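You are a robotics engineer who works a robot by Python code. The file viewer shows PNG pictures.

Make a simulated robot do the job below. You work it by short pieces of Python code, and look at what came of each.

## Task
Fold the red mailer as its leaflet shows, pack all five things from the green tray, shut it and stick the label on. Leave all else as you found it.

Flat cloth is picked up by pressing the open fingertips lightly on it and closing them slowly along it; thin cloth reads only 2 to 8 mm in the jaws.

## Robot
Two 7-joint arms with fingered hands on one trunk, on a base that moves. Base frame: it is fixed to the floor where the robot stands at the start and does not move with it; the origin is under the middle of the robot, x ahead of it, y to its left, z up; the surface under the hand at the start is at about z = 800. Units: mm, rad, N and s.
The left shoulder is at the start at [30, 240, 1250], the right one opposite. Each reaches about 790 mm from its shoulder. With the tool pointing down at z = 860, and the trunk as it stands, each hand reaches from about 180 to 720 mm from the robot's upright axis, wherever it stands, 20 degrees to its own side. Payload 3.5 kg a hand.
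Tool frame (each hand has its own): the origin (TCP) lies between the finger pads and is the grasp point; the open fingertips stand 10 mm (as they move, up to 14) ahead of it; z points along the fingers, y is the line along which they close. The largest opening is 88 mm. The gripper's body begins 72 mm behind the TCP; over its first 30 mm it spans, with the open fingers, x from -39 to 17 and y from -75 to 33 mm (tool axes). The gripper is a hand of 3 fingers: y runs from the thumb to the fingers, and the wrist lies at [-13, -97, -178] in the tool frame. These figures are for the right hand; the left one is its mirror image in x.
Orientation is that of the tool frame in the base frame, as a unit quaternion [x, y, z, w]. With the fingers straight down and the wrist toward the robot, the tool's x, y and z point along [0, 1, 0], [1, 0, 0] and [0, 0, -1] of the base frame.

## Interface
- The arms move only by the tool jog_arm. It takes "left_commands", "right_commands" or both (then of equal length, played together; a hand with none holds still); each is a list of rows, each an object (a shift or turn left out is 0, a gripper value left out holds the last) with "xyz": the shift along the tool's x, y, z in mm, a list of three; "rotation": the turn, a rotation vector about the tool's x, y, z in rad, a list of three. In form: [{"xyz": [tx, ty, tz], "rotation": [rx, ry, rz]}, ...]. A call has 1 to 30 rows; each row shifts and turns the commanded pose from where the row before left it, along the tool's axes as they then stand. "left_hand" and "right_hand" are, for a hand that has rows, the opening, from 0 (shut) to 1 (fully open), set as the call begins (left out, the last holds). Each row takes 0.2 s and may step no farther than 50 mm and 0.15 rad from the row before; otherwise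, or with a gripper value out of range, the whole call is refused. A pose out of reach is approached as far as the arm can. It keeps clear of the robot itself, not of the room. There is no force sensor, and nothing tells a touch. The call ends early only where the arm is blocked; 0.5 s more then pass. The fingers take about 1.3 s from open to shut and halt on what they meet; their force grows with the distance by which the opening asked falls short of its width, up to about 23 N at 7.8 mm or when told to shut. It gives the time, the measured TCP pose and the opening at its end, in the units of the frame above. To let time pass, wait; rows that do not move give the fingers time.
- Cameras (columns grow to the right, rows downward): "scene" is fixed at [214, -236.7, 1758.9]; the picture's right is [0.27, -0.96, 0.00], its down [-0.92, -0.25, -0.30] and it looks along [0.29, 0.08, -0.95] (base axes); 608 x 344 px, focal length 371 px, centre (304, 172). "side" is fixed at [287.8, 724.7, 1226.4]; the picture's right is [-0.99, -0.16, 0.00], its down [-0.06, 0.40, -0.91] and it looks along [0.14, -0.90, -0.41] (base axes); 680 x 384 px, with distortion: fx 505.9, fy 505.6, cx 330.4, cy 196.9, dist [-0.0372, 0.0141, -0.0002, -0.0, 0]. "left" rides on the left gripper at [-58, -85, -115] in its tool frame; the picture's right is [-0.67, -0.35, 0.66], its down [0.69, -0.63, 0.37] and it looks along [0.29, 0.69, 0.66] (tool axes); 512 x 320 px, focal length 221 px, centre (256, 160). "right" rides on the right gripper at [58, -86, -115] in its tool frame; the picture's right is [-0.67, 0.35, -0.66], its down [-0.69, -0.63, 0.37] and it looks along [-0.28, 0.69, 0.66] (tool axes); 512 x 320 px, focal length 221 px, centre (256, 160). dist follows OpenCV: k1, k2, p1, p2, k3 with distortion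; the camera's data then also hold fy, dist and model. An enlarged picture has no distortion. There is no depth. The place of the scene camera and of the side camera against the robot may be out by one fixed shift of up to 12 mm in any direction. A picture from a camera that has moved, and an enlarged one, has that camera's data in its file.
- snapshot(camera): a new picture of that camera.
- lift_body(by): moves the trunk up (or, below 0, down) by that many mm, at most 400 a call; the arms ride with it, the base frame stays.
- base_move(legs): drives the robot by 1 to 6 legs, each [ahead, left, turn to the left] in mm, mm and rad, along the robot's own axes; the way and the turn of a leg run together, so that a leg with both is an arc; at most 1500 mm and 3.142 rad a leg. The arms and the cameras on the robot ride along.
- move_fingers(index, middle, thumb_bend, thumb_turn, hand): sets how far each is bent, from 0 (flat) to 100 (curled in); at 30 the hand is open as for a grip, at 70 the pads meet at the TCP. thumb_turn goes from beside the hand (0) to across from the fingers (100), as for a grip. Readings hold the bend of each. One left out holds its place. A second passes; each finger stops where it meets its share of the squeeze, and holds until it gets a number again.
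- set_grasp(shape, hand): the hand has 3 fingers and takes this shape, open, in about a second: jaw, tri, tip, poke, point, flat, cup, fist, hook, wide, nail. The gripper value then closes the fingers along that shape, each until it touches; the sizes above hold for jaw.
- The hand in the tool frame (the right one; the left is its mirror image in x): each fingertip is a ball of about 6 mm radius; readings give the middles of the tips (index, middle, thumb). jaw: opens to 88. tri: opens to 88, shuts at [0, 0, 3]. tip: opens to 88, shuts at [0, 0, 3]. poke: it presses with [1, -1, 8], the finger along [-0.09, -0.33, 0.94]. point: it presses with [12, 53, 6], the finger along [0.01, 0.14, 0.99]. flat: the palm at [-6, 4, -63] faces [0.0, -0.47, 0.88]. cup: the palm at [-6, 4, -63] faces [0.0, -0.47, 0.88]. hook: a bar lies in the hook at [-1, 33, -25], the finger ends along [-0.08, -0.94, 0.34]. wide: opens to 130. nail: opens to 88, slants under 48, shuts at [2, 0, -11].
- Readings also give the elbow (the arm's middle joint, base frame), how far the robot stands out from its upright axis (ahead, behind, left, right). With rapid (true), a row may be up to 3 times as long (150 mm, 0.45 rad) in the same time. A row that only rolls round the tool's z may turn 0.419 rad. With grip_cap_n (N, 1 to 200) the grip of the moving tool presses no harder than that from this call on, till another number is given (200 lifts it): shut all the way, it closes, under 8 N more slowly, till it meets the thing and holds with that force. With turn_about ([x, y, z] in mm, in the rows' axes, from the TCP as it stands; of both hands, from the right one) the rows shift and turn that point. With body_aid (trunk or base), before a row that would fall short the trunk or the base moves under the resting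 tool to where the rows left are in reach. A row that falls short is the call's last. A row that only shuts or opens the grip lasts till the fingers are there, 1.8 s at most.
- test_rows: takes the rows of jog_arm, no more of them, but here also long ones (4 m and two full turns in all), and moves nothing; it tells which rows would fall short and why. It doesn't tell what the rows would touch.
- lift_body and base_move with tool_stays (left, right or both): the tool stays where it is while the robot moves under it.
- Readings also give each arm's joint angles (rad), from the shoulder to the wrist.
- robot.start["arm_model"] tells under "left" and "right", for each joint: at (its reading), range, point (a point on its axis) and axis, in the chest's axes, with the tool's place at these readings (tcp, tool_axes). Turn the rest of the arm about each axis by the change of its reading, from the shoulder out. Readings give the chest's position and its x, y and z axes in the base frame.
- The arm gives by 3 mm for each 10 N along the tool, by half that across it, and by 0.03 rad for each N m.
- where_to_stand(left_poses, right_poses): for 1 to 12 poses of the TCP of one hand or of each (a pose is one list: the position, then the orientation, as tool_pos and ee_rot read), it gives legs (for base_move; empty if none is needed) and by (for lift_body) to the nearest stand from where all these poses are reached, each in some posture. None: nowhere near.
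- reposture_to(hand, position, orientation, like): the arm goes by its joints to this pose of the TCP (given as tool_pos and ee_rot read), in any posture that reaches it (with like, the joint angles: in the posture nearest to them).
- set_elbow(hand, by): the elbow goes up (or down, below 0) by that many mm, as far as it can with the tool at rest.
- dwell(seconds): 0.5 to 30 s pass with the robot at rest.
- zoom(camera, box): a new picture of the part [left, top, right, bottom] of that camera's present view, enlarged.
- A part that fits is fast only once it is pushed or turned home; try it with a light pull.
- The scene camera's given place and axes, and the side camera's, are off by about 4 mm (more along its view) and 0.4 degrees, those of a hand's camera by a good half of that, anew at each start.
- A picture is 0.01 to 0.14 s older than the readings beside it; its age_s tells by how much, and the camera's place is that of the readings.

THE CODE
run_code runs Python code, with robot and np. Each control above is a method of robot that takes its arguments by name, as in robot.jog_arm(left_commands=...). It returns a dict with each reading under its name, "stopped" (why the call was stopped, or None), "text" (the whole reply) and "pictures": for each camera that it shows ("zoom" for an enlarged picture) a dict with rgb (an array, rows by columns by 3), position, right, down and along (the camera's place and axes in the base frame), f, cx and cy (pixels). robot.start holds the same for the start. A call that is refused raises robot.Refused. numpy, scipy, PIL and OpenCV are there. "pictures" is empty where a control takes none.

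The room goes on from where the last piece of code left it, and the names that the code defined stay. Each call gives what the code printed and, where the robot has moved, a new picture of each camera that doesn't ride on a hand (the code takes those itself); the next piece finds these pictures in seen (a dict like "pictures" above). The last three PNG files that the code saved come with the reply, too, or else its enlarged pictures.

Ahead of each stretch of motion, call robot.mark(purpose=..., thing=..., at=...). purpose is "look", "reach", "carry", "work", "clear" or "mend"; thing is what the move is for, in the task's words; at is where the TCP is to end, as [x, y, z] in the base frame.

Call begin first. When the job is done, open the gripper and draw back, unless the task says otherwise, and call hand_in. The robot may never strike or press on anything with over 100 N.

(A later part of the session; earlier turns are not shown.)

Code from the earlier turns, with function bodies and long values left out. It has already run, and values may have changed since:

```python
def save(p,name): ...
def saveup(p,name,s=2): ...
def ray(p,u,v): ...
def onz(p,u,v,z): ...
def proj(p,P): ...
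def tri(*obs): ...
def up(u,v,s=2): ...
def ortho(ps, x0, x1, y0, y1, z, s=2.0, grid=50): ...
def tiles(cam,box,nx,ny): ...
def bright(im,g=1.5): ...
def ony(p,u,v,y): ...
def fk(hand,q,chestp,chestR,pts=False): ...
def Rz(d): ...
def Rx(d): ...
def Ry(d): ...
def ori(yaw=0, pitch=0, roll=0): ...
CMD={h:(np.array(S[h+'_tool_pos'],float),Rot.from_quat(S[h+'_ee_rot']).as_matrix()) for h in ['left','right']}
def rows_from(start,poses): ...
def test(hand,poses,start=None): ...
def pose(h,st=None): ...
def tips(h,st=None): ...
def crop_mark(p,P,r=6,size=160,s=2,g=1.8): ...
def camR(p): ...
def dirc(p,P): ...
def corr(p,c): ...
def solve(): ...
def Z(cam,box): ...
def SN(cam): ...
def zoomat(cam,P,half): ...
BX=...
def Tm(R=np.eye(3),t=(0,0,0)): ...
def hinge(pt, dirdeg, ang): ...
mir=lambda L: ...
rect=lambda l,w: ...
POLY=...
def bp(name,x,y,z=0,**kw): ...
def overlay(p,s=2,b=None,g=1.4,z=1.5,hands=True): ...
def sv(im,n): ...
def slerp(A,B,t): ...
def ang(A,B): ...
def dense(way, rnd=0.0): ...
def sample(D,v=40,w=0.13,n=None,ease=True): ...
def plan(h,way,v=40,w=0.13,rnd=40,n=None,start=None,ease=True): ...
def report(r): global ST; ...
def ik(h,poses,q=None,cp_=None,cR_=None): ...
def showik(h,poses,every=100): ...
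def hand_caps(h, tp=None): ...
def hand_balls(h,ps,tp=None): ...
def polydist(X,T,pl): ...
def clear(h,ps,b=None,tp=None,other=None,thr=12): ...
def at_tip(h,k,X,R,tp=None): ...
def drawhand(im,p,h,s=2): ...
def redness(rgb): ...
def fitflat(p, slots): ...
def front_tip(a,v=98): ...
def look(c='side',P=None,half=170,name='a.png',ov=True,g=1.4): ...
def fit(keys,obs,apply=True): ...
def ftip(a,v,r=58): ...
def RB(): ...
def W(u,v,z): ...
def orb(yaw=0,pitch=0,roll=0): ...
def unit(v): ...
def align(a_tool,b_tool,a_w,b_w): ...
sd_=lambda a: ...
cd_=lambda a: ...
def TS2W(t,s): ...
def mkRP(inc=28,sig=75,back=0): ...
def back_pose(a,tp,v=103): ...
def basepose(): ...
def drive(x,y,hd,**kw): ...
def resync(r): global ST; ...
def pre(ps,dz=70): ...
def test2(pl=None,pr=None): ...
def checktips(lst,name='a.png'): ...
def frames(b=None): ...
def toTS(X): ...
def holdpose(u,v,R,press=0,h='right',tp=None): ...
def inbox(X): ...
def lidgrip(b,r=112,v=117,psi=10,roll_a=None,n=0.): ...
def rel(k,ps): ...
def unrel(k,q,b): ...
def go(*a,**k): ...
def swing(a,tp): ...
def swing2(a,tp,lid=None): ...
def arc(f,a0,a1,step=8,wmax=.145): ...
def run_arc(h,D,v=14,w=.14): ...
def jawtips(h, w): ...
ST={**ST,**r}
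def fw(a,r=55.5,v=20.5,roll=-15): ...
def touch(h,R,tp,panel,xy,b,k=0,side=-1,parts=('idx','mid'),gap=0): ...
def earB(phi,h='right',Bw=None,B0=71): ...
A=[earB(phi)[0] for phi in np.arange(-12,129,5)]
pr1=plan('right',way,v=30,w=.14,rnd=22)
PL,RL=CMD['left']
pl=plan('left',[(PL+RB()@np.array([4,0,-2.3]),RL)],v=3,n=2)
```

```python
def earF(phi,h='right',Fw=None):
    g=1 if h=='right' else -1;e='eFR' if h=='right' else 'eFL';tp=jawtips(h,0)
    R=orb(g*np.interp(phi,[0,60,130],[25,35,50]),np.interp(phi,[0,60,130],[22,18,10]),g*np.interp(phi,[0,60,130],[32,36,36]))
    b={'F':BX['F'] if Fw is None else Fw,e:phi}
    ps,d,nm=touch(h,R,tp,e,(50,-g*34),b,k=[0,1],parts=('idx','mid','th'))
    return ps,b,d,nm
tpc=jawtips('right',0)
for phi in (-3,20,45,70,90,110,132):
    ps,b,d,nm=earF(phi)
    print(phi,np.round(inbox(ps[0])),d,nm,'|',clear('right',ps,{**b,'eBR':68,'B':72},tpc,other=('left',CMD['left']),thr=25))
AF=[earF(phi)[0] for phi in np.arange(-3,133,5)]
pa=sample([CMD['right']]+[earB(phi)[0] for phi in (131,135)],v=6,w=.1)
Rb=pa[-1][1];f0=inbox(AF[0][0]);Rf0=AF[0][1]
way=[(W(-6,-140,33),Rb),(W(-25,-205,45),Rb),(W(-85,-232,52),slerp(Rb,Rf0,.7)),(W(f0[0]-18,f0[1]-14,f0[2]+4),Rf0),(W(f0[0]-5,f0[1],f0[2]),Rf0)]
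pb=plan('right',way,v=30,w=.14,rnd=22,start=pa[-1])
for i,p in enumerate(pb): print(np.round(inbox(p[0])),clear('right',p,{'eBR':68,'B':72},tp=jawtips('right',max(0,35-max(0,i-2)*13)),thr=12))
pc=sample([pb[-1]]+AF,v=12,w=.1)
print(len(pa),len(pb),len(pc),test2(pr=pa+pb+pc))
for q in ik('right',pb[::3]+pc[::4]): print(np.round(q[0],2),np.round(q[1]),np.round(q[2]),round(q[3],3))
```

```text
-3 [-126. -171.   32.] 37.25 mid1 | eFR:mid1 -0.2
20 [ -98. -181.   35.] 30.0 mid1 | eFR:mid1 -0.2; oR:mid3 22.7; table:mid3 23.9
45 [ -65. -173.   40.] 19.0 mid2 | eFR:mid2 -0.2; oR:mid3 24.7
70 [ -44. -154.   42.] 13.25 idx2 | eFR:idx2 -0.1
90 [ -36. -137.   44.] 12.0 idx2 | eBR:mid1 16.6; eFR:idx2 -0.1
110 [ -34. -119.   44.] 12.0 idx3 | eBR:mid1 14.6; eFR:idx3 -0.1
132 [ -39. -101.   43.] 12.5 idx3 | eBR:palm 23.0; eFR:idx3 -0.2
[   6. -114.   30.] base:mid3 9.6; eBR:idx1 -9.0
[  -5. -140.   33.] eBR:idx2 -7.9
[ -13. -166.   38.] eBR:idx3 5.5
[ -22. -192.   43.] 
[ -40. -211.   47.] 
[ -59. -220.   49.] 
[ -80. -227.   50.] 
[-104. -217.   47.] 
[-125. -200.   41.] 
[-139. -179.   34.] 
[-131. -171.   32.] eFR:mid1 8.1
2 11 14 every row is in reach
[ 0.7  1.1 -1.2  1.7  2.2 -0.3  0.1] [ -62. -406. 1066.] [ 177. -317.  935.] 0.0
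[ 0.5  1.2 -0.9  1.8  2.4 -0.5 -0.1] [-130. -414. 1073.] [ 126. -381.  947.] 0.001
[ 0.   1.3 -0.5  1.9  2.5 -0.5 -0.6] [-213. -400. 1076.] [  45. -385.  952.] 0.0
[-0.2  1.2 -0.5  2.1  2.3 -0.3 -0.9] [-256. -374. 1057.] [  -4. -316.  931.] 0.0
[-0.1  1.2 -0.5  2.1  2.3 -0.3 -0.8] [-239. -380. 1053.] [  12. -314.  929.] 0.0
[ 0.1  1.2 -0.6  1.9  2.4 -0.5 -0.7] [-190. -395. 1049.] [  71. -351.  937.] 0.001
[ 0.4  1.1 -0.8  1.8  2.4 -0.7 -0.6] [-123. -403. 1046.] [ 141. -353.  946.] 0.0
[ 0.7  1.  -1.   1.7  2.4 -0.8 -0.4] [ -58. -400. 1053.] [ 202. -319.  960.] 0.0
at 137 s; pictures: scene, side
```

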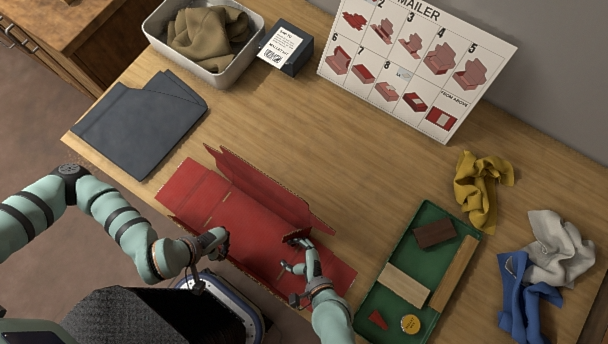

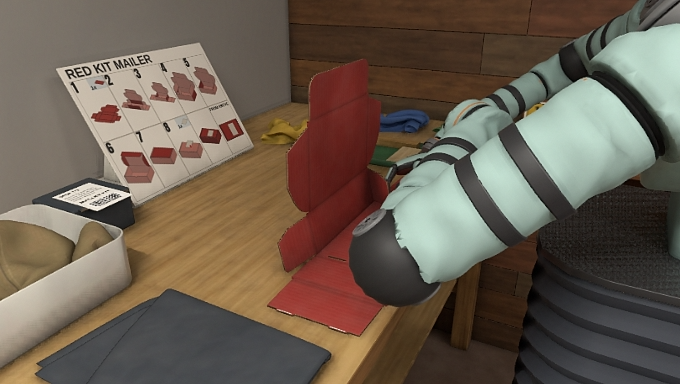

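```python
def earF(phi,h='right',Fw=None):
    g=1 if h=='right' else -1;e='eFR' if h=='right' else 'eFL';tp=jawtips(h,0)
    R=orb(g*np.interp(phi,[0,60,130],[14,32,50]),np.interp(phi,[0,60,130],[28,22,10]),g*np.interp(phi,[0,60,130],[16,28,34]))
    b={'F':BX['F'] if Fw is None else Fw,e:phi}
    ps,d,nm=touch(h,R,tp,e,(np.interp(phi,[0,70],[46,51]),-g*np.interp(phi,[0,70],[30,34])),b,k=[0,1],parts=('idx','mid','th'))
    return ps,b,d,nm
def cpoint(h,ps,b,panel,tp):
    X,r,N=hand_balls(h,ps,tp);T=frames({**BX,**b})[panel];d=polydist(X,T,POLY[panel])-r;i=np.argmin(d)
    return N[i],np.round((X[i]-T[:3,3])@T[:3,:3]).tolist()
for phi in (-3,20,45,70,90,110,132):
    ps,b,d,nm=earF(phi)
    print(phi,np.round(inbox(ps[0])),d,cpoint('right',ps,b,'eFR',tpc),'|',clear('right',ps,{**b,'eBR':68,'B':72},tpc,other=('left',CMD['left']),thr=20))
AF=[earF(phi)[0] for phi in np.arange(-3,133,5)]
f0=inbox(AF[0][0]);Rf0=AF[0][1]
way=[(W(-6,-140,33),Rb),(W(-25,-205,50),slerp(Rb,Rf0,.1)),(W(-95,-235,56),slerp(Rb,Rf0,.6)),(W(f0[0]-24,f0[1]-26,f0[2]+6),Rf0),(W(f0[0]-6,f0[1],f0[2]),Rf0)]
pb=plan('right',way,v=32,w=.14,rnd=22,start=pa[-1])
for i,p in enumerate(pb): print(np.round(inbox(p[0])),clear('right',p,{'eBR':68,'B':72},tp=jawtips('right',max(0,35-max(0,i-2)*13)),thr=12))
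pc=sample([pb[-1]]+AF,v=12,w=.1)
print(len(pa),len(pb),len(pc),test2(pr=pa+pb+pc))
for q in ik('right',pb[::3]+pc[::4]): print(np.round(q[0],2),np.round(q[1]),np.round(q[2]),round(q[3],3))
```

```text
-3 [-116. -166.   28.] 26.75 (np.str_('mid1'), [61.0, -63.0, -9.0]) | eFR:mid1 -0.2
20 [ -92. -174.   33.] 22.0 (np.str_('mid2'), [68.0, -58.0, -9.0]) | eFR:mid2 -0.0
45 [ -64. -169.   38.] 16.0 (np.str_('mid2'), [73.0, -54.0, -9.0]) | eFR:mid2 -0.1
70 [ -43. -154.   42.] 13.25 (np.str_('idx2'), [54.0, -50.0, -9.0]) | eFR:idx2 -0.2
90 [ -35. -137.   43.] 12.5 (np.str_('idx2'), [56.0, -50.0, -9.0]) | eBR:mid1 19.6; eFR:idx2 -0.1
110 [ -34. -119.   44.] 12.25 (np.str_('idx3'), [48.0, -38.0, -8.0]) | eBR:mid1 18.2; eFR:idx3 -0.1
132 [ -39. -101.   44.] 12.75 (np.str_('idx3'), [50.0, -39.0, -8.0]) | eFR:idx3 -0.1
[   6. -116.   30.] base:mid3 9.7; eBR:idx1 -8.4
[  -6. -143.   34.] eBR:idx2 -8.2
[ -15. -171.   41.] eBR:idx3 11.0
[ -26. -198.   48.] 
[ -48. -215.   52.] 
[ -70. -224.   54.] 
[ -92. -229.   54.] 
[-111. -219.   48.] 
[-129. -201.   39.] 
[-129. -175.   30.] 
[-122. -166.   28.] eFR:mid1 8.7
2 11 13 every row is in reach
[ 0.7  1.1 -1.2  1.7  2.2 -0.3  0.1] [ -64. -407. 1066.] [ 176. -319.  935.] 0.0
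[ 0.5  1.3 -0.9  1.8  2.4 -0.4 -0.1] [-140. -418. 1086.] [ 113. -378.  957.] 0.0
[ 0.   1.5 -0.7  2.1  2.   0.  -0.4] [-219. -412. 1127.] [  11. -343.  968.] 0.0
[ 0.6  1.4 -1.6  2.3  1.8  0.9 -1.1] [-149. -426. 1120.] [ -30. -243.  933.] 0.0
[ 0.6  1.4 -1.6  2.3  1.9  0.9 -1.1] [-137. -425. 1112.] [ -14. -239.  931.] 0.0
[ 0.7  1.4 -1.4  2.1  1.5  0.3 -0.2] [-129. -429. 1129.] [  54. -313.  941.] 0.0
[ 1.5  1.2 -2.2  1.9  0.9  0.6  0.6] [   7. -411. 1196.] [ 143. -334.  955.] 0.0
[ 1.7  0.9 -2.4  1.7  0.7  0.7  0.9] [  77. -370. 1217.] [ 202. -310.  965.] 0.0
at 137 s; pictures: scene, side
```

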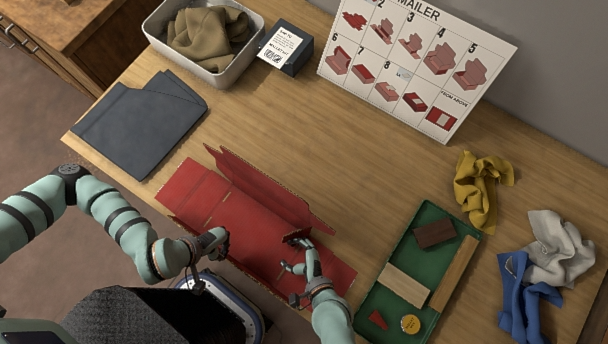

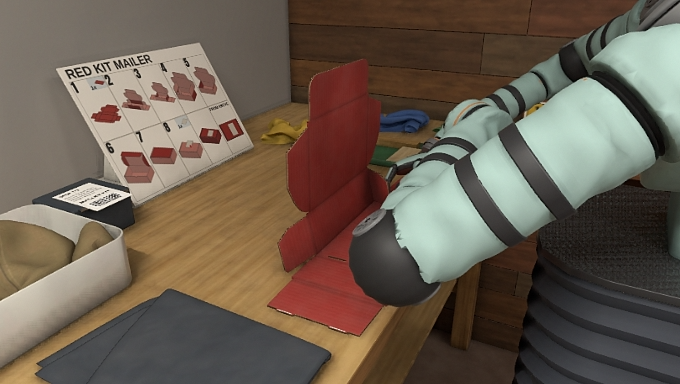

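```python
def earF(phi,h='right',Fw=None):
    g=1 if h=='right' else -1;e='eFR' if h=='right' else 'eFL';tp=jawtips(h,0)
    R=orb(g*np.interp(phi,[0,60,130],[27,36,50]),np.interp(phi,[0,60,130],[22,18,10]),g*np.interp(phi,[0,60,130],[28,33,36]))
    b={'F':BX['F'] if Fw is None else Fw,e:phi}
    ps,d,nm=touch(h,R,tp,e,(np.interp(phi,[0,45,85],[26,36,51]),-g*np.interp(phi,[0,70],[27,34])),b,k=[0,1],parts=('idx','mid','th'))
    return ps,b,d,nm
for phi in (-3,20,45,70,90,110,132):
    ps,b,d,nm=earF(phi)
    print(phi,np.round(inbox(ps[0])),d,cpoint('right',ps,b,'eFR',tpc),'|',clear('right',ps,{**b,'eBR':68,'B':72},tpc,other=('left',CMD['left']),thr=12))
AF=[earF(phi)[0] for phi in np.arange(-3,133,5)]
f0=inbox(AF[0][0]);Rf0=AF[0][1]
way=[(W(-6,-140,33),Rb),(W(-25,-205,50),slerp(Rb,Rf0,.15)),(W(-100,-232,52),slerp(Rb,Rf0,.7)),(W(f0[0]-22,f0[1]-36,f0[2]+8),Rf0),(W(f0[0]-7,f0[1],f0[2]),Rf0)]
pb=plan('right',way,v=32,w=.14,rnd=22,start=pa[-1])
for i,p in enumerate(pb): print(np.round(inbox(p[0])),clear('right',p,{'eBR':68,'B':72},tp=jawtips('right',max(0,35-max(0,i-3)*13)),thr=12))
print(test2(pr=pa+pb+sample([pb[-1]]+AF,v=12,w=.1)))
print([round(q[0][5],2) for q in ik('right',pb+AF[::4])])
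```

```text
-3 [-124. -147.   25.] 36.75 (np.str_('mid1'), [48.0, -63.0, -9.0]) | eFR:mid1 -0.2
20 [-105. -163.   29.] 31.5 (np.str_('mid1'), [53.0, -54.0, -9.0]) | eFR:mid1 -0.0
45 [ -76. -165.   36.] 22.25 (np.str_('mid1'), [66.0, -55.0, -9.0]) | eFR:mid1 -0.2
70 [ -48. -153.   42.] 13.75 (np.str_('idx2'), [50.0, -50.0, -9.0]) | eFR:idx2 -0.0
90 [ -35. -137.   44.] 12.25 (np.str_('idx2'), [57.0, -49.0, -9.0]) | eFR:idx2 -0.2
110 [ -33. -119.   44.] 12.0 (np.str_('idx3'), [48.0, -39.0, -8.0]) | eFR:idx3 -0.1
132 [ -39. -101.   44.] 12.5 (np.str_('idx3'), [50.0, -39.0, -8.0]) | eFR:idx3 -0.2
[   6. -115.   30.] base:mid3 9.7; eBR:mid2 -8.7
[  -6. -142.   34.] eBR:idx2 -8.2
[ -14. -169.   40.] eBR:idx3 8.7
[ -24. -195.   47.] 
[ -46. -213.   51.] 
[ -74. -223.   51.] 
[-102. -225.   50.] 
[-123. -207.   42.] 
[-140. -185.   34.] 
[-135. -158.   27.] 
[-131. -147.   25.] eFR:mid1 8.8
every row is in reach
[np.float64(-0.3), np.float64(-0.37), np.float64(-0.43), np.float64(-0.49), np.float64(-0.49), np.float64(-0.46), np.float64(-0.44), np.float64(-0.35), np.float64(-0.25), np.float64(-0.09), np.float64(-0.01), np.float64(-0.01), np.float64(-0.26), np.float64(-0.43), np.float64(-0.56), np.float64(-0.67), np.float64(-0.75), np.float64(-0.82)]
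at 137 s; pictures: scene, side
```

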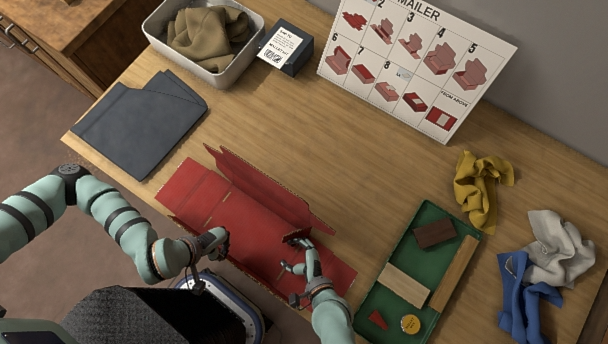

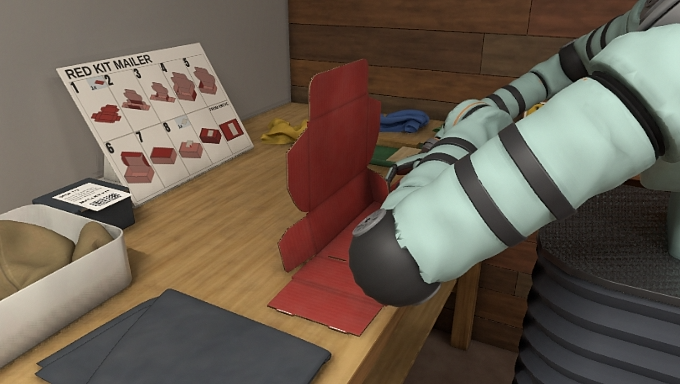

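```python
def earF(phi,h='right',Fw=None):
    g=1 if h=='right' else -1;e='eFR' if h=='right' else 'eFL';tp=jawtips(h,0)
    R=orb(g*np.interp(phi,[0,60,130],[32,38,50]),np.interp(phi,[0,60,130],[17,16,10]),g*np.interp(phi,[0,60,130],[26,32,36]))
    b={'F':BX['F'] if Fw is None else Fw,e:phi}
    ps,d,nm=touch(h,R,tp,e,(np.interp(phi,[0,45,85],[26,36,51]),-g*np.interp(phi,[0,70],[26,34])),b,k=[0,1],parts=('idx','mid','th'))
    return ps,b,d,nm
for phi in (-3,20,45,70):
    ps,b,d,nm=earF(phi);print(phi,np.round(inbox(ps[0])),d,cpoint('right',ps,b,'eFR',tpc))
AF=[earF(phi)[0] for phi in np.arange(-3,133,5)]
f0=inbox(AF[0][0]);Rf0=AF[0][1]
way=[(W(-6,-140,33),Rb),(W(-25,-205,50),slerp(Rb,Rf0,.15)),(W(-100,-232,52),slerp(Rb,Rf0,.7)),(W(f0[0]-22,f0[1]-36,f0[2]+8),Rf0),(W(f0[0]-7,f0[1],f0[2]),Rf0)]
pb=plan('right',way,v=32,w=.14,rnd=22,start=pa[-1])
robot.mark(purpose='work',thing='back right ear of the red mailer',at=[float(x) for x in pa[-1][0]])
r=go(right=pa+[pa[-1]]+pb[:3],quiet=True)
robot.mark(purpose='reach',thing='front right ear of the red mailer',at=[float(x) for x in pb[-1][0]])
r=go(right=pb[3:],rh=0.0)
print(ST['right_fingertips'])
BX.update(B=72,eBR=70)
look('scene',name='a.png');look('side',name='b.png');look('right',half=None,name='c.png')
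```

```text
-3 [-128. -147.   24.] 41.25 (np.str_('mid1'), [49.0, -68.0, -9.0])
20 [-107. -164.   29.] 34.25 (np.str_('mid1'), [51.0, -53.0, -9.0])
45 [ -78. -167.   35.] 24.75 (np.str_('mid1'), [65.0, -54.0, -9.0])
70 [ -48. -154.   42.] 14.25 (np.str_('idx2'), [50.0, -50.0, -9.0])
left pos [260.3 -34.5 855.4] err [0.3 0.1 3.8] rot [0.001, 0.003, -0.005] w 0.9 bend [76.0, 76.0, 60.0, 100.0] elbow [291.7, 312.9, 982.5]
right pos [ 143.1 -166.   817.5] err [ 1.6  1.3 -6.5] rot [-0.002, -0.02, 0.003] w 0.1 bend [72.0, 72.0, 71.0, 100.0] elbow [-163.6, -421.8, 1103.4]
t 141.2 chest [-77.3, 109.8, 1181.1]
[[4.6, -0.8, 1.2], [-10.8, 0.1, 1.7], [-2.2, 1.0, 1.0]]
at 143 s; pictures: scene, side, a.png, b.png, c.png
```

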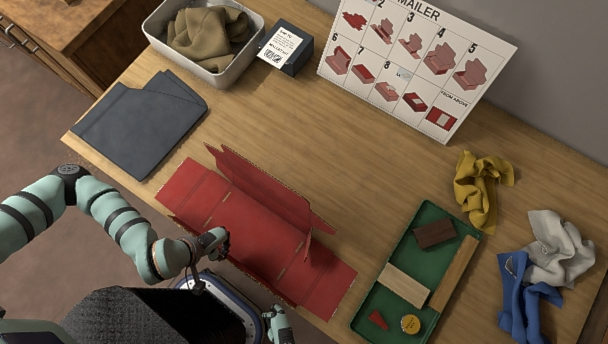

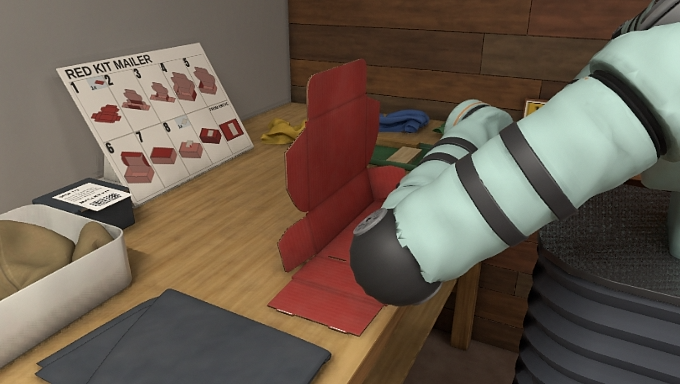

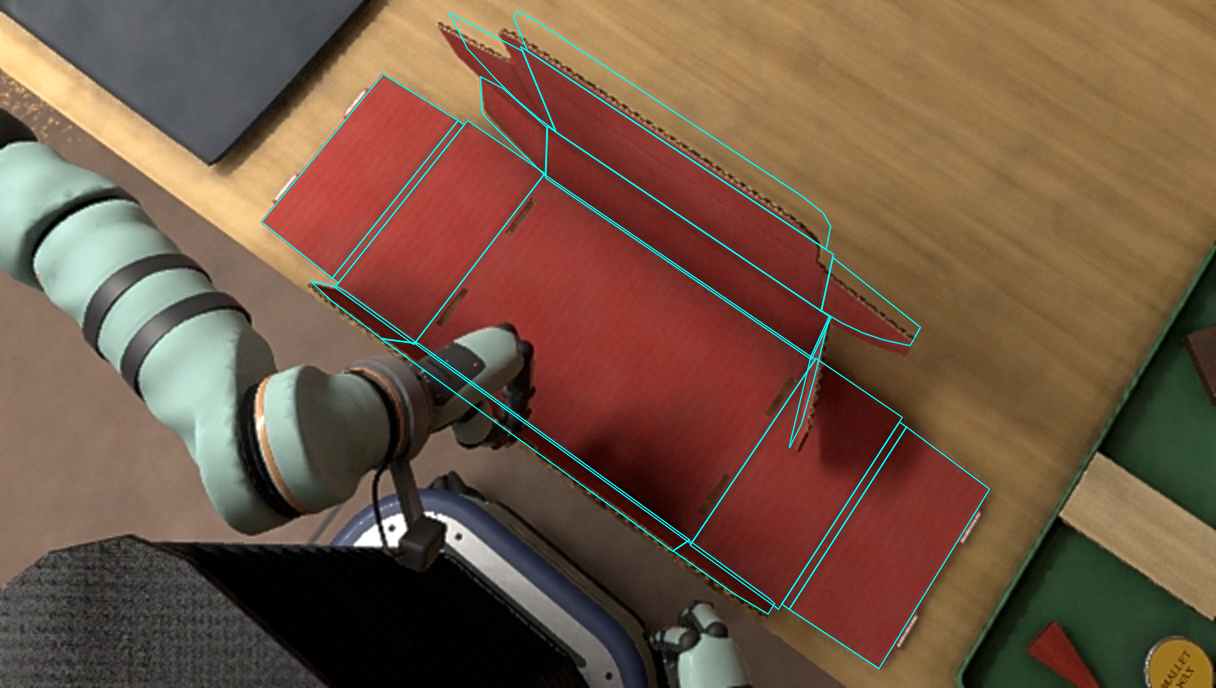

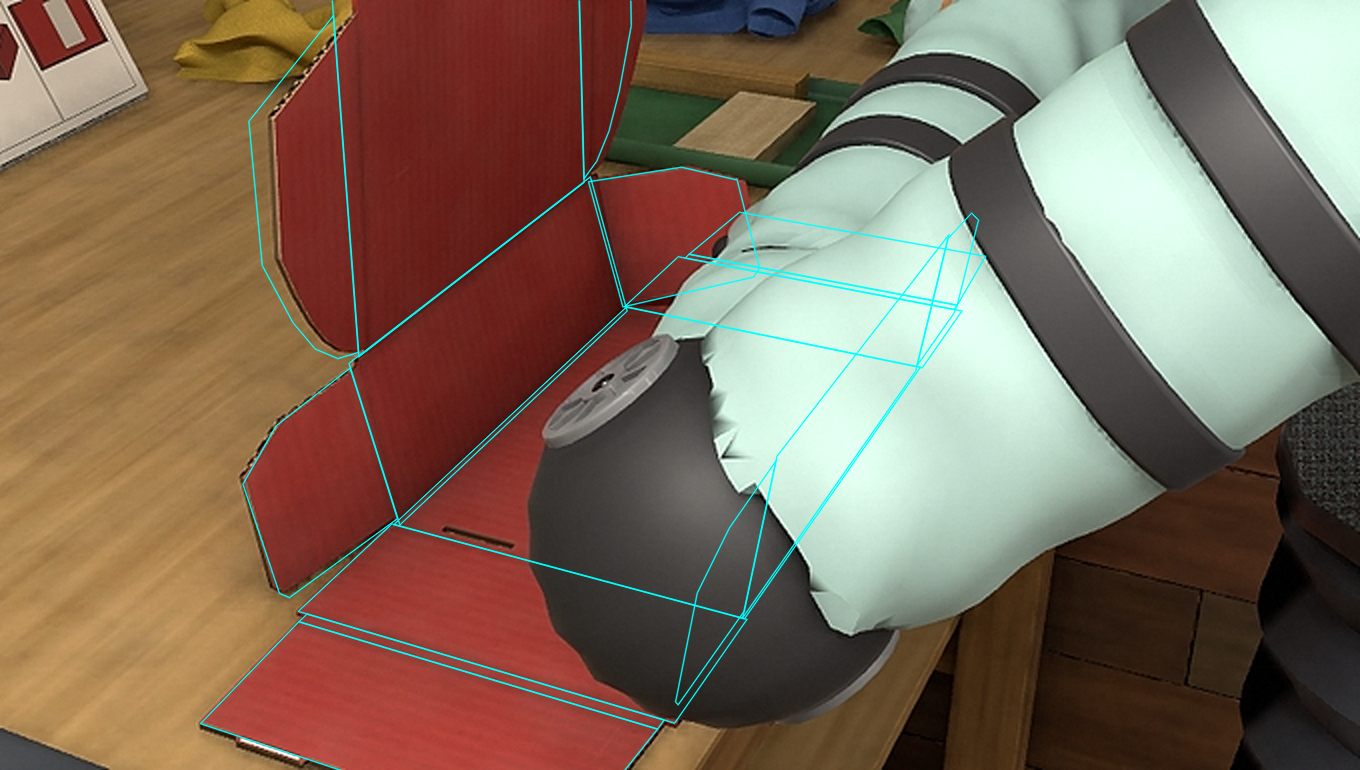

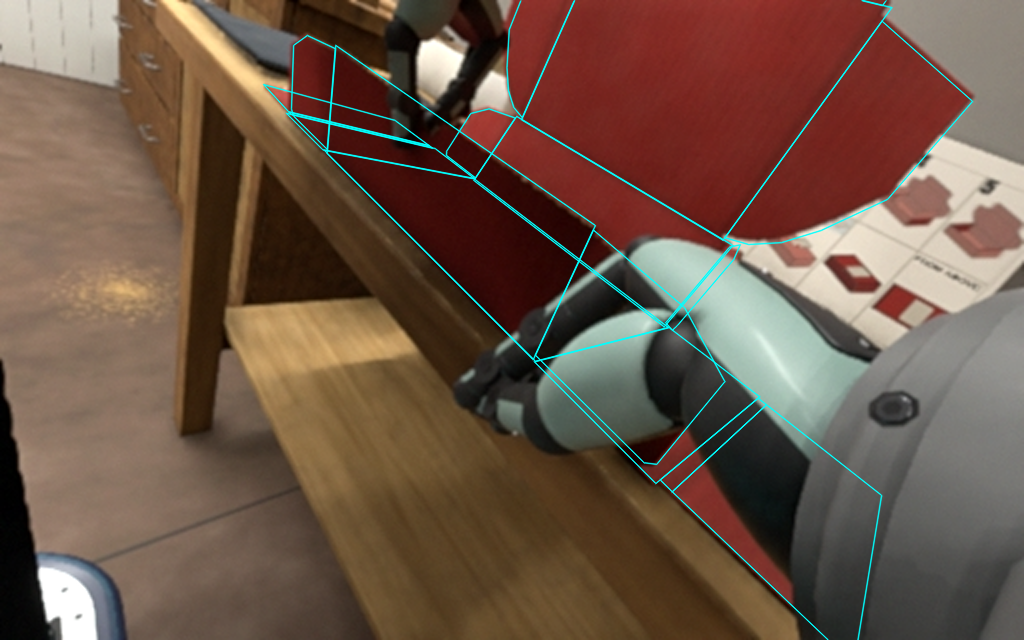

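```python
r=robot.dwell(seconds=0.5);ST={**ST,**r};CMD['right']=pose('right')
robot.mark(purpose='work',thing='front right ear of the red mailer',at=[float(x) for x in AF[-1][0]])
pc=sample([CMD['right']]+AF,v=12,w=.1)
r=go(right=pc)
BX.update(B=73,eBR=65,eFR=132)
look('scene',name='a.png');look('left',half=None,name='b.png');look('right',half=None,name='c.png')
```

```text
left pos [260.  -36.1 854.3] err [-0.  -1.5  2.7] rot [0.0, -0.002, -0.001] w 0.9 bend [76.0, 76.0, 60.0, 100.0] elbow [293.7, 313.6, 985.3]
right pos [ 246.3 -155.9  845.2] err [-1.3 -1.9  1.6] rot [0.002, -0.001, -0.004] w 0.1 bend [73.0, 72.0, 71.0, 100.0] elbow [-61.4, -396.4, 1040.1]
t 147.0 chest [-73.8, 108.2, 1178.9]
at 147 s; pictures: scene, side, a.png, b.png, c.png
```

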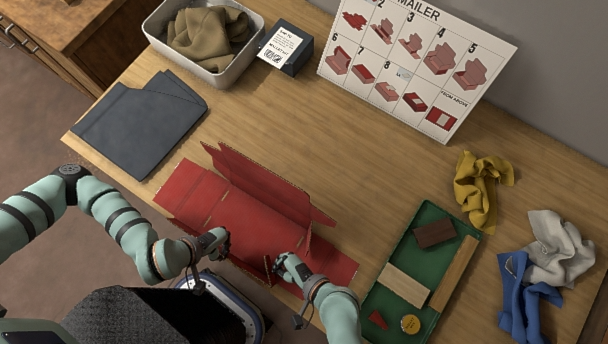

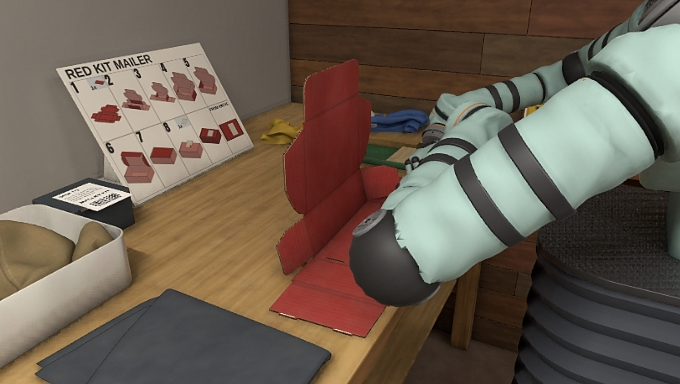

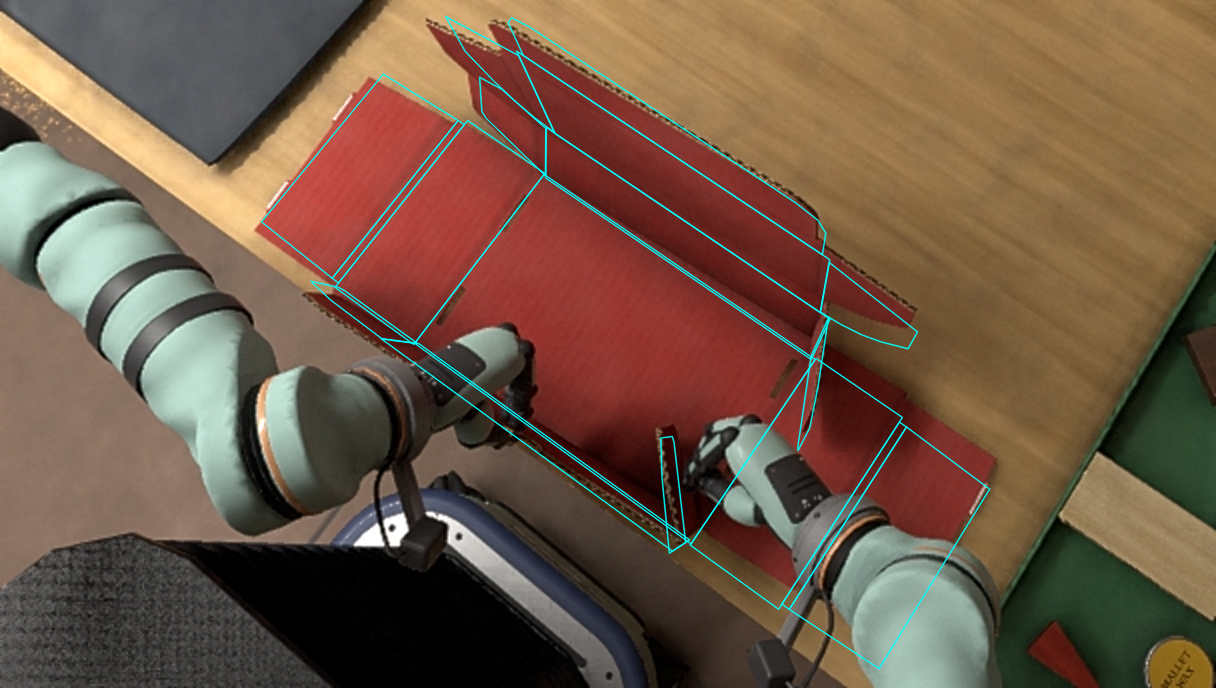

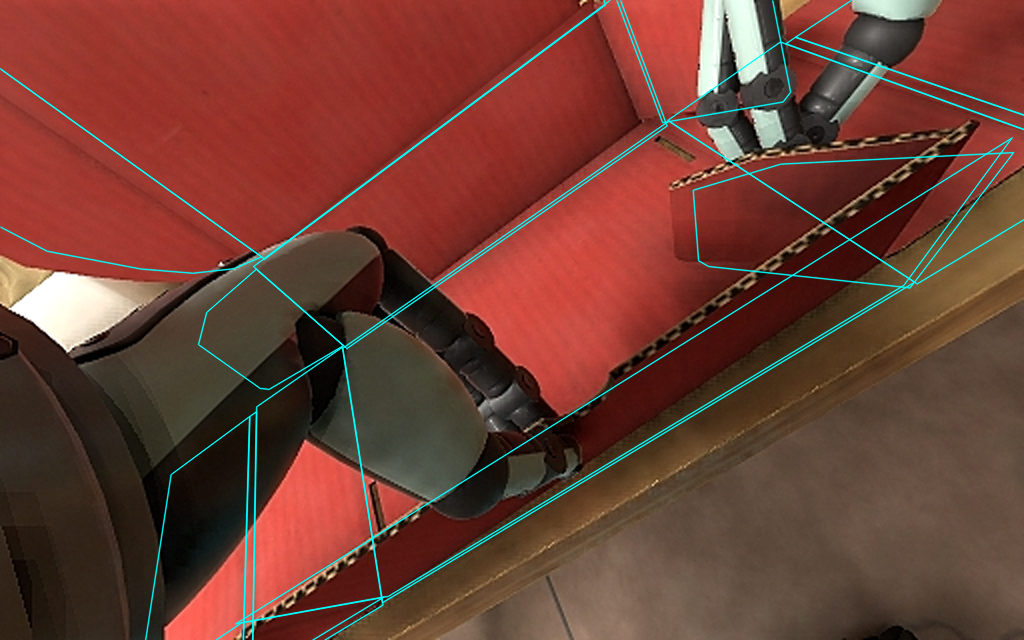

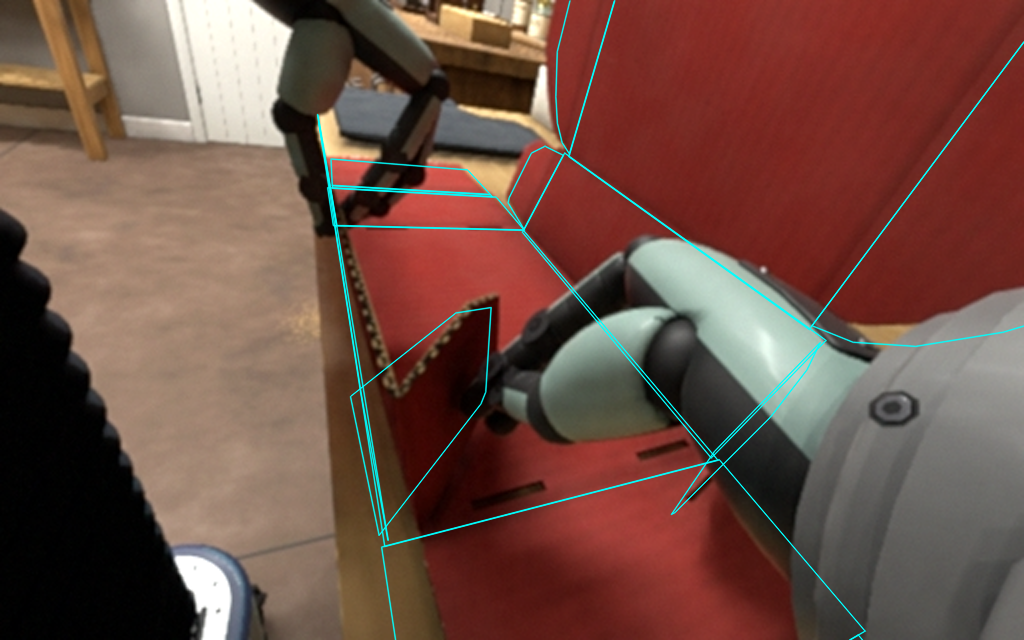

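```python
fit(['x','y','th'],[('a','iL',(71,-70.5),(370,77)),('a','iL',(71,70.5),(255,229)),('a','iR',(71,70.5),(996,463)),('b','base',(76.5,-122.7),(641,121)),('c','base',(40.7,-117),(663,450)),('c','base',(-40.7,-117),(508,494))])
fit(['F'],[('c','F',(73,120.3),(397,392)),('b','F',(73,120.3),(974,123)),('a','eFL',(72,54),(304,293))])
def edge_t(X): return toTS(X)[0]-228
print('edge margins: left flap corner',edge_t(bp('iL',71,70.5)),'base FL',edge_t(W(-76.5,122.7,0)),'holder',edge_t(W(-76.5,-55,0)),'right flap',edge_t(bp('iR',71,-70.5)))
print(np.round([inbox(t) for t in tips('left')],1))
def wallpinch(h,v,r=45,roll=30,F=None,pitch=-3,press=0):
    g=1 if h=='right' else -1;X=bp('F',r,-v,0,F=BX['F'] if F is None else F);R=orb(0,pitch,g*roll)
    return (X-R@np.array([0,0,2.5])-np.array([0,0,press]),R)
G=wallpinch('right',-55)
P,R=CMD['right']
way=[(P+RB()@np.array([4,-28,52]),R),(G[0]-G[1][:,2]*52,G[1]),G]
pr=plan('right',way,v=26,w=.14,rnd=25)
for i,p in enumerate(pr): print(np.round(inbox(p[0])),clear('right',p,{'eFR':65 if i>1 else 130},tp=jawtips('right',min(38,i*13)),other=('left',CMD['left']),thr=15))
print(test2(pr=pr))
look('scene',name='a.png');look('left',half=None,name='b.png');look('right',half=None,name='c.png')
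```

```text
{'x': 323.5, 'y': -69.8, 'th': -0.2798} res mm [0.5 0.2 2.7 3.4 0.2 0.6]
{'F': 80.1} res mm [0.6 0.7 3.3]
edge margins: left flap corner 20.289812574843353 base FL 20.012845056150752 holder 26.74276534383506 right flap 41.02114834005653
[[-83.4  13.2  60.2]
 [-79.5  23.5  55. ]
 [-91.6  14.4  54.7]]
[ -49. -109.   56.] eFR:idx3 0.6
[ -47. -120.   77.] eFR:idx3 11.6
[ -51. -121.   91.] eFR:th3 5.6
[ -56. -116.   94.] F:th3 12.6; eFR:th3 9.3
[ -61. -110.   94.] F:th3 9.5; eFR:th3 11.1
[ -66. -103.   94.] F:th3 10.0; eFR:th3 14.4
[-72. -95.  93.] F:th3 11.1
[-77. -86.  89.] F:th3 11.7
[-82. -73.  76.] F:th3 11.3
[-84. -61.  56.] 
[-84. -56.  48.] 
every row is in reach
at 147 s; pictures: scene, side, a.png, b.png, c.png
```

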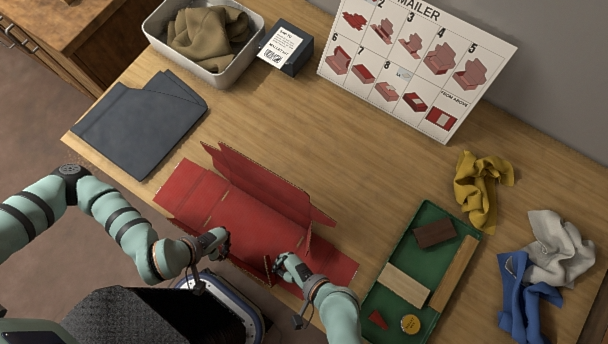

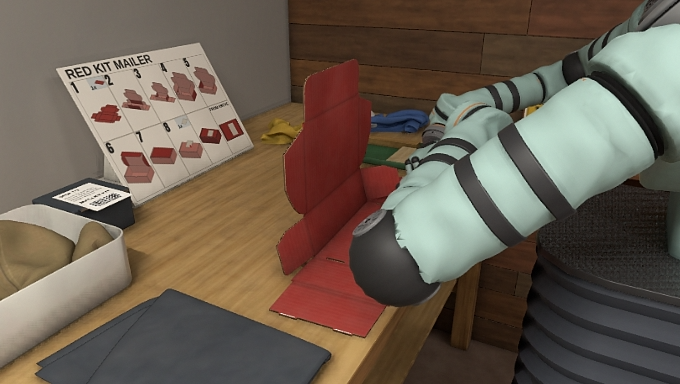

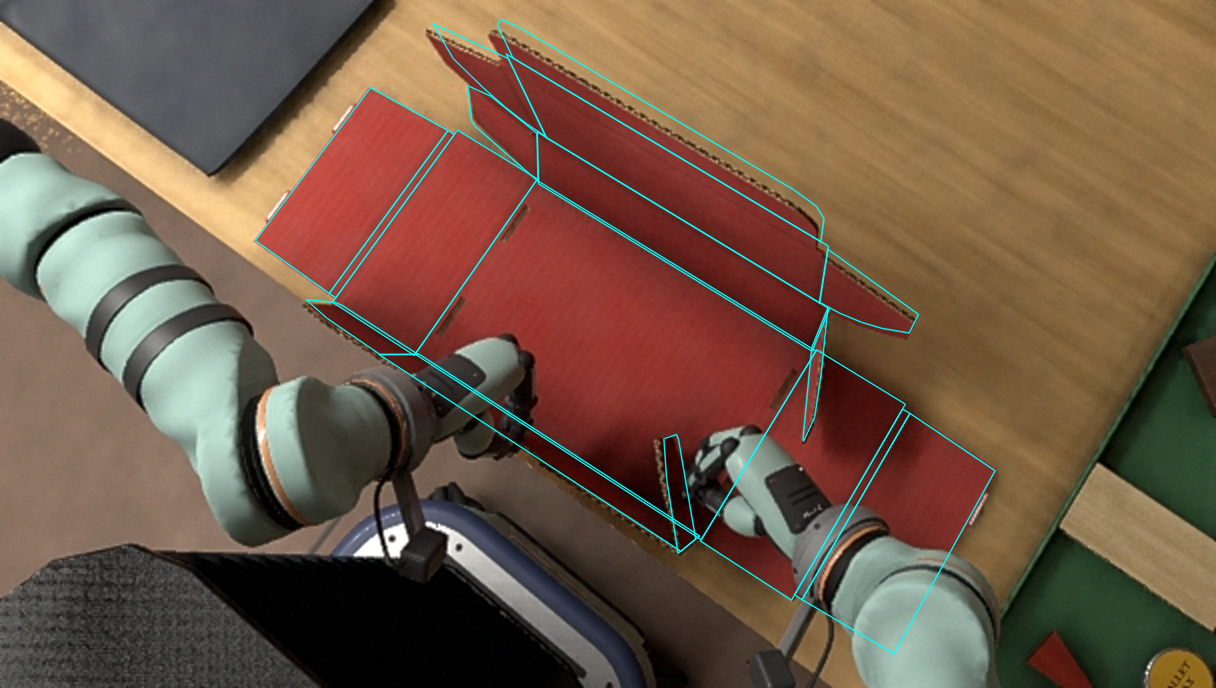

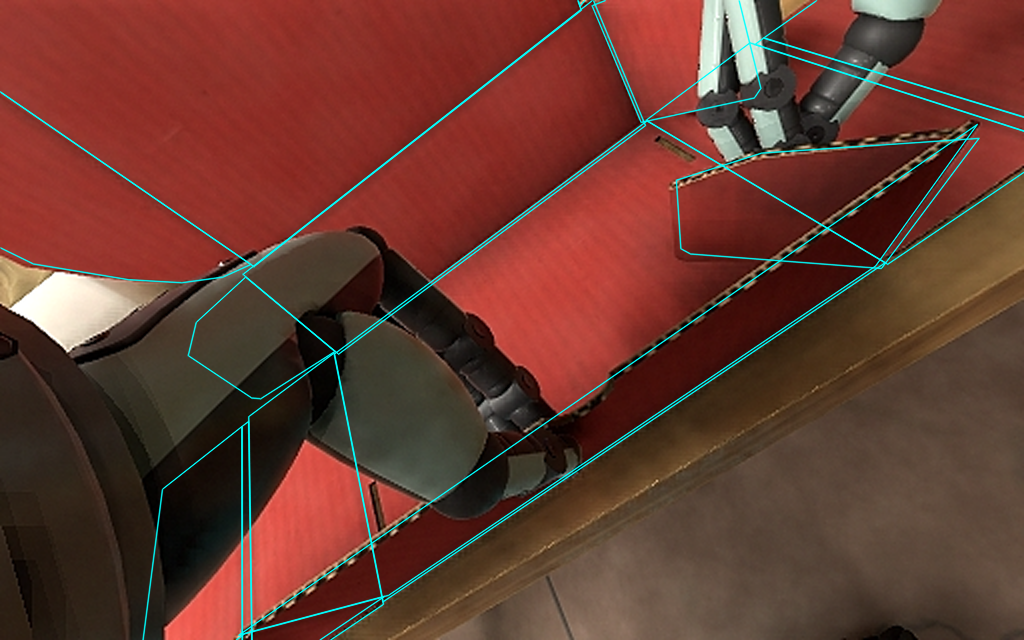

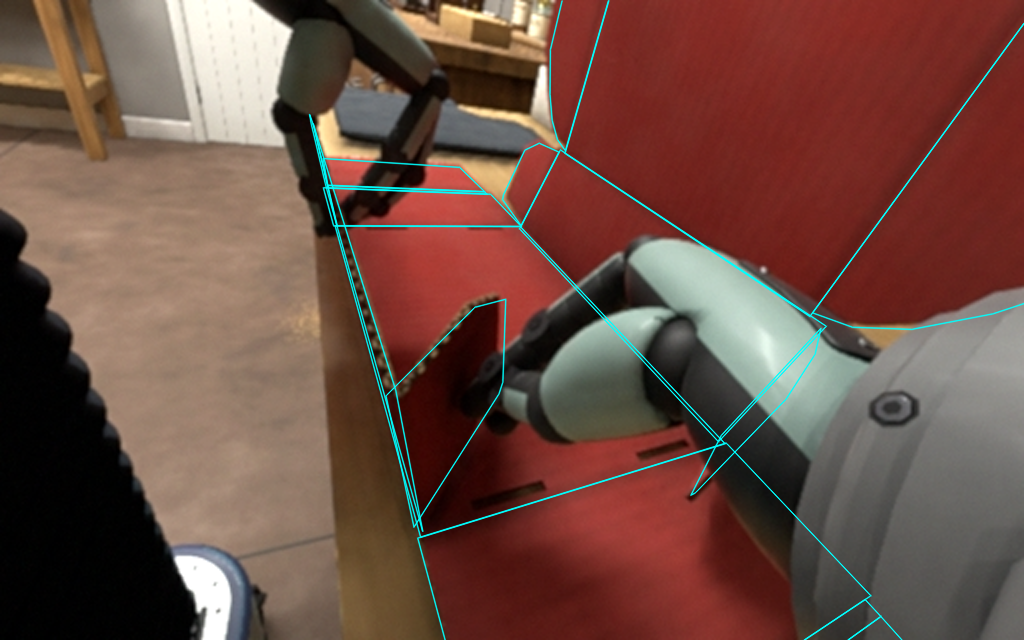

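```python
robot.mark(purpose='reach',thing='front wall of the red mailer (hold it)',at=[float(x) for x in G[0]])
way=[(P+RB()@np.array([4,-30,58]),R),(G[0]-G[1][:,2]*56,G[1]),G]
pr=plan('right',way,v=28,w=.14,rnd=25)
r=go(right=pr,rh=0.4)
print(np.round([inbox(t) for t in tips('right')],1))
BX.update(eFR=65)
look('right',half=None,name='c.png');look('scene',name='a.png')
```

```text
left pos [260.1 -36.2 854.3] err [ 0.1 -1.6  2.7] rot [0.0, -0.002, -0.001] w 0.9 bend [77.0, 76.0, 60.0, 100.0] elbow [292.3, 313.2, 984.6]
right pos [ 223.4 -102.2  848.4] err [-3.7 -1.5  0.4] rot [-0.002, 0.002, 0.001] w 35.4 bend [55.0, 54.0, 55.0, 100.0] elbow [-81.4, -389.0, 1020.5]
t 150.1 chest [-75.0, 109.3, 1180.1]
[[ -64.3  -53.4   48. ]
 [ -64.2  -65.8   39.9]
 [-112.2  -57.6   47.4]]
at 150 s; pictures: scene, side, c.png, a.png
```

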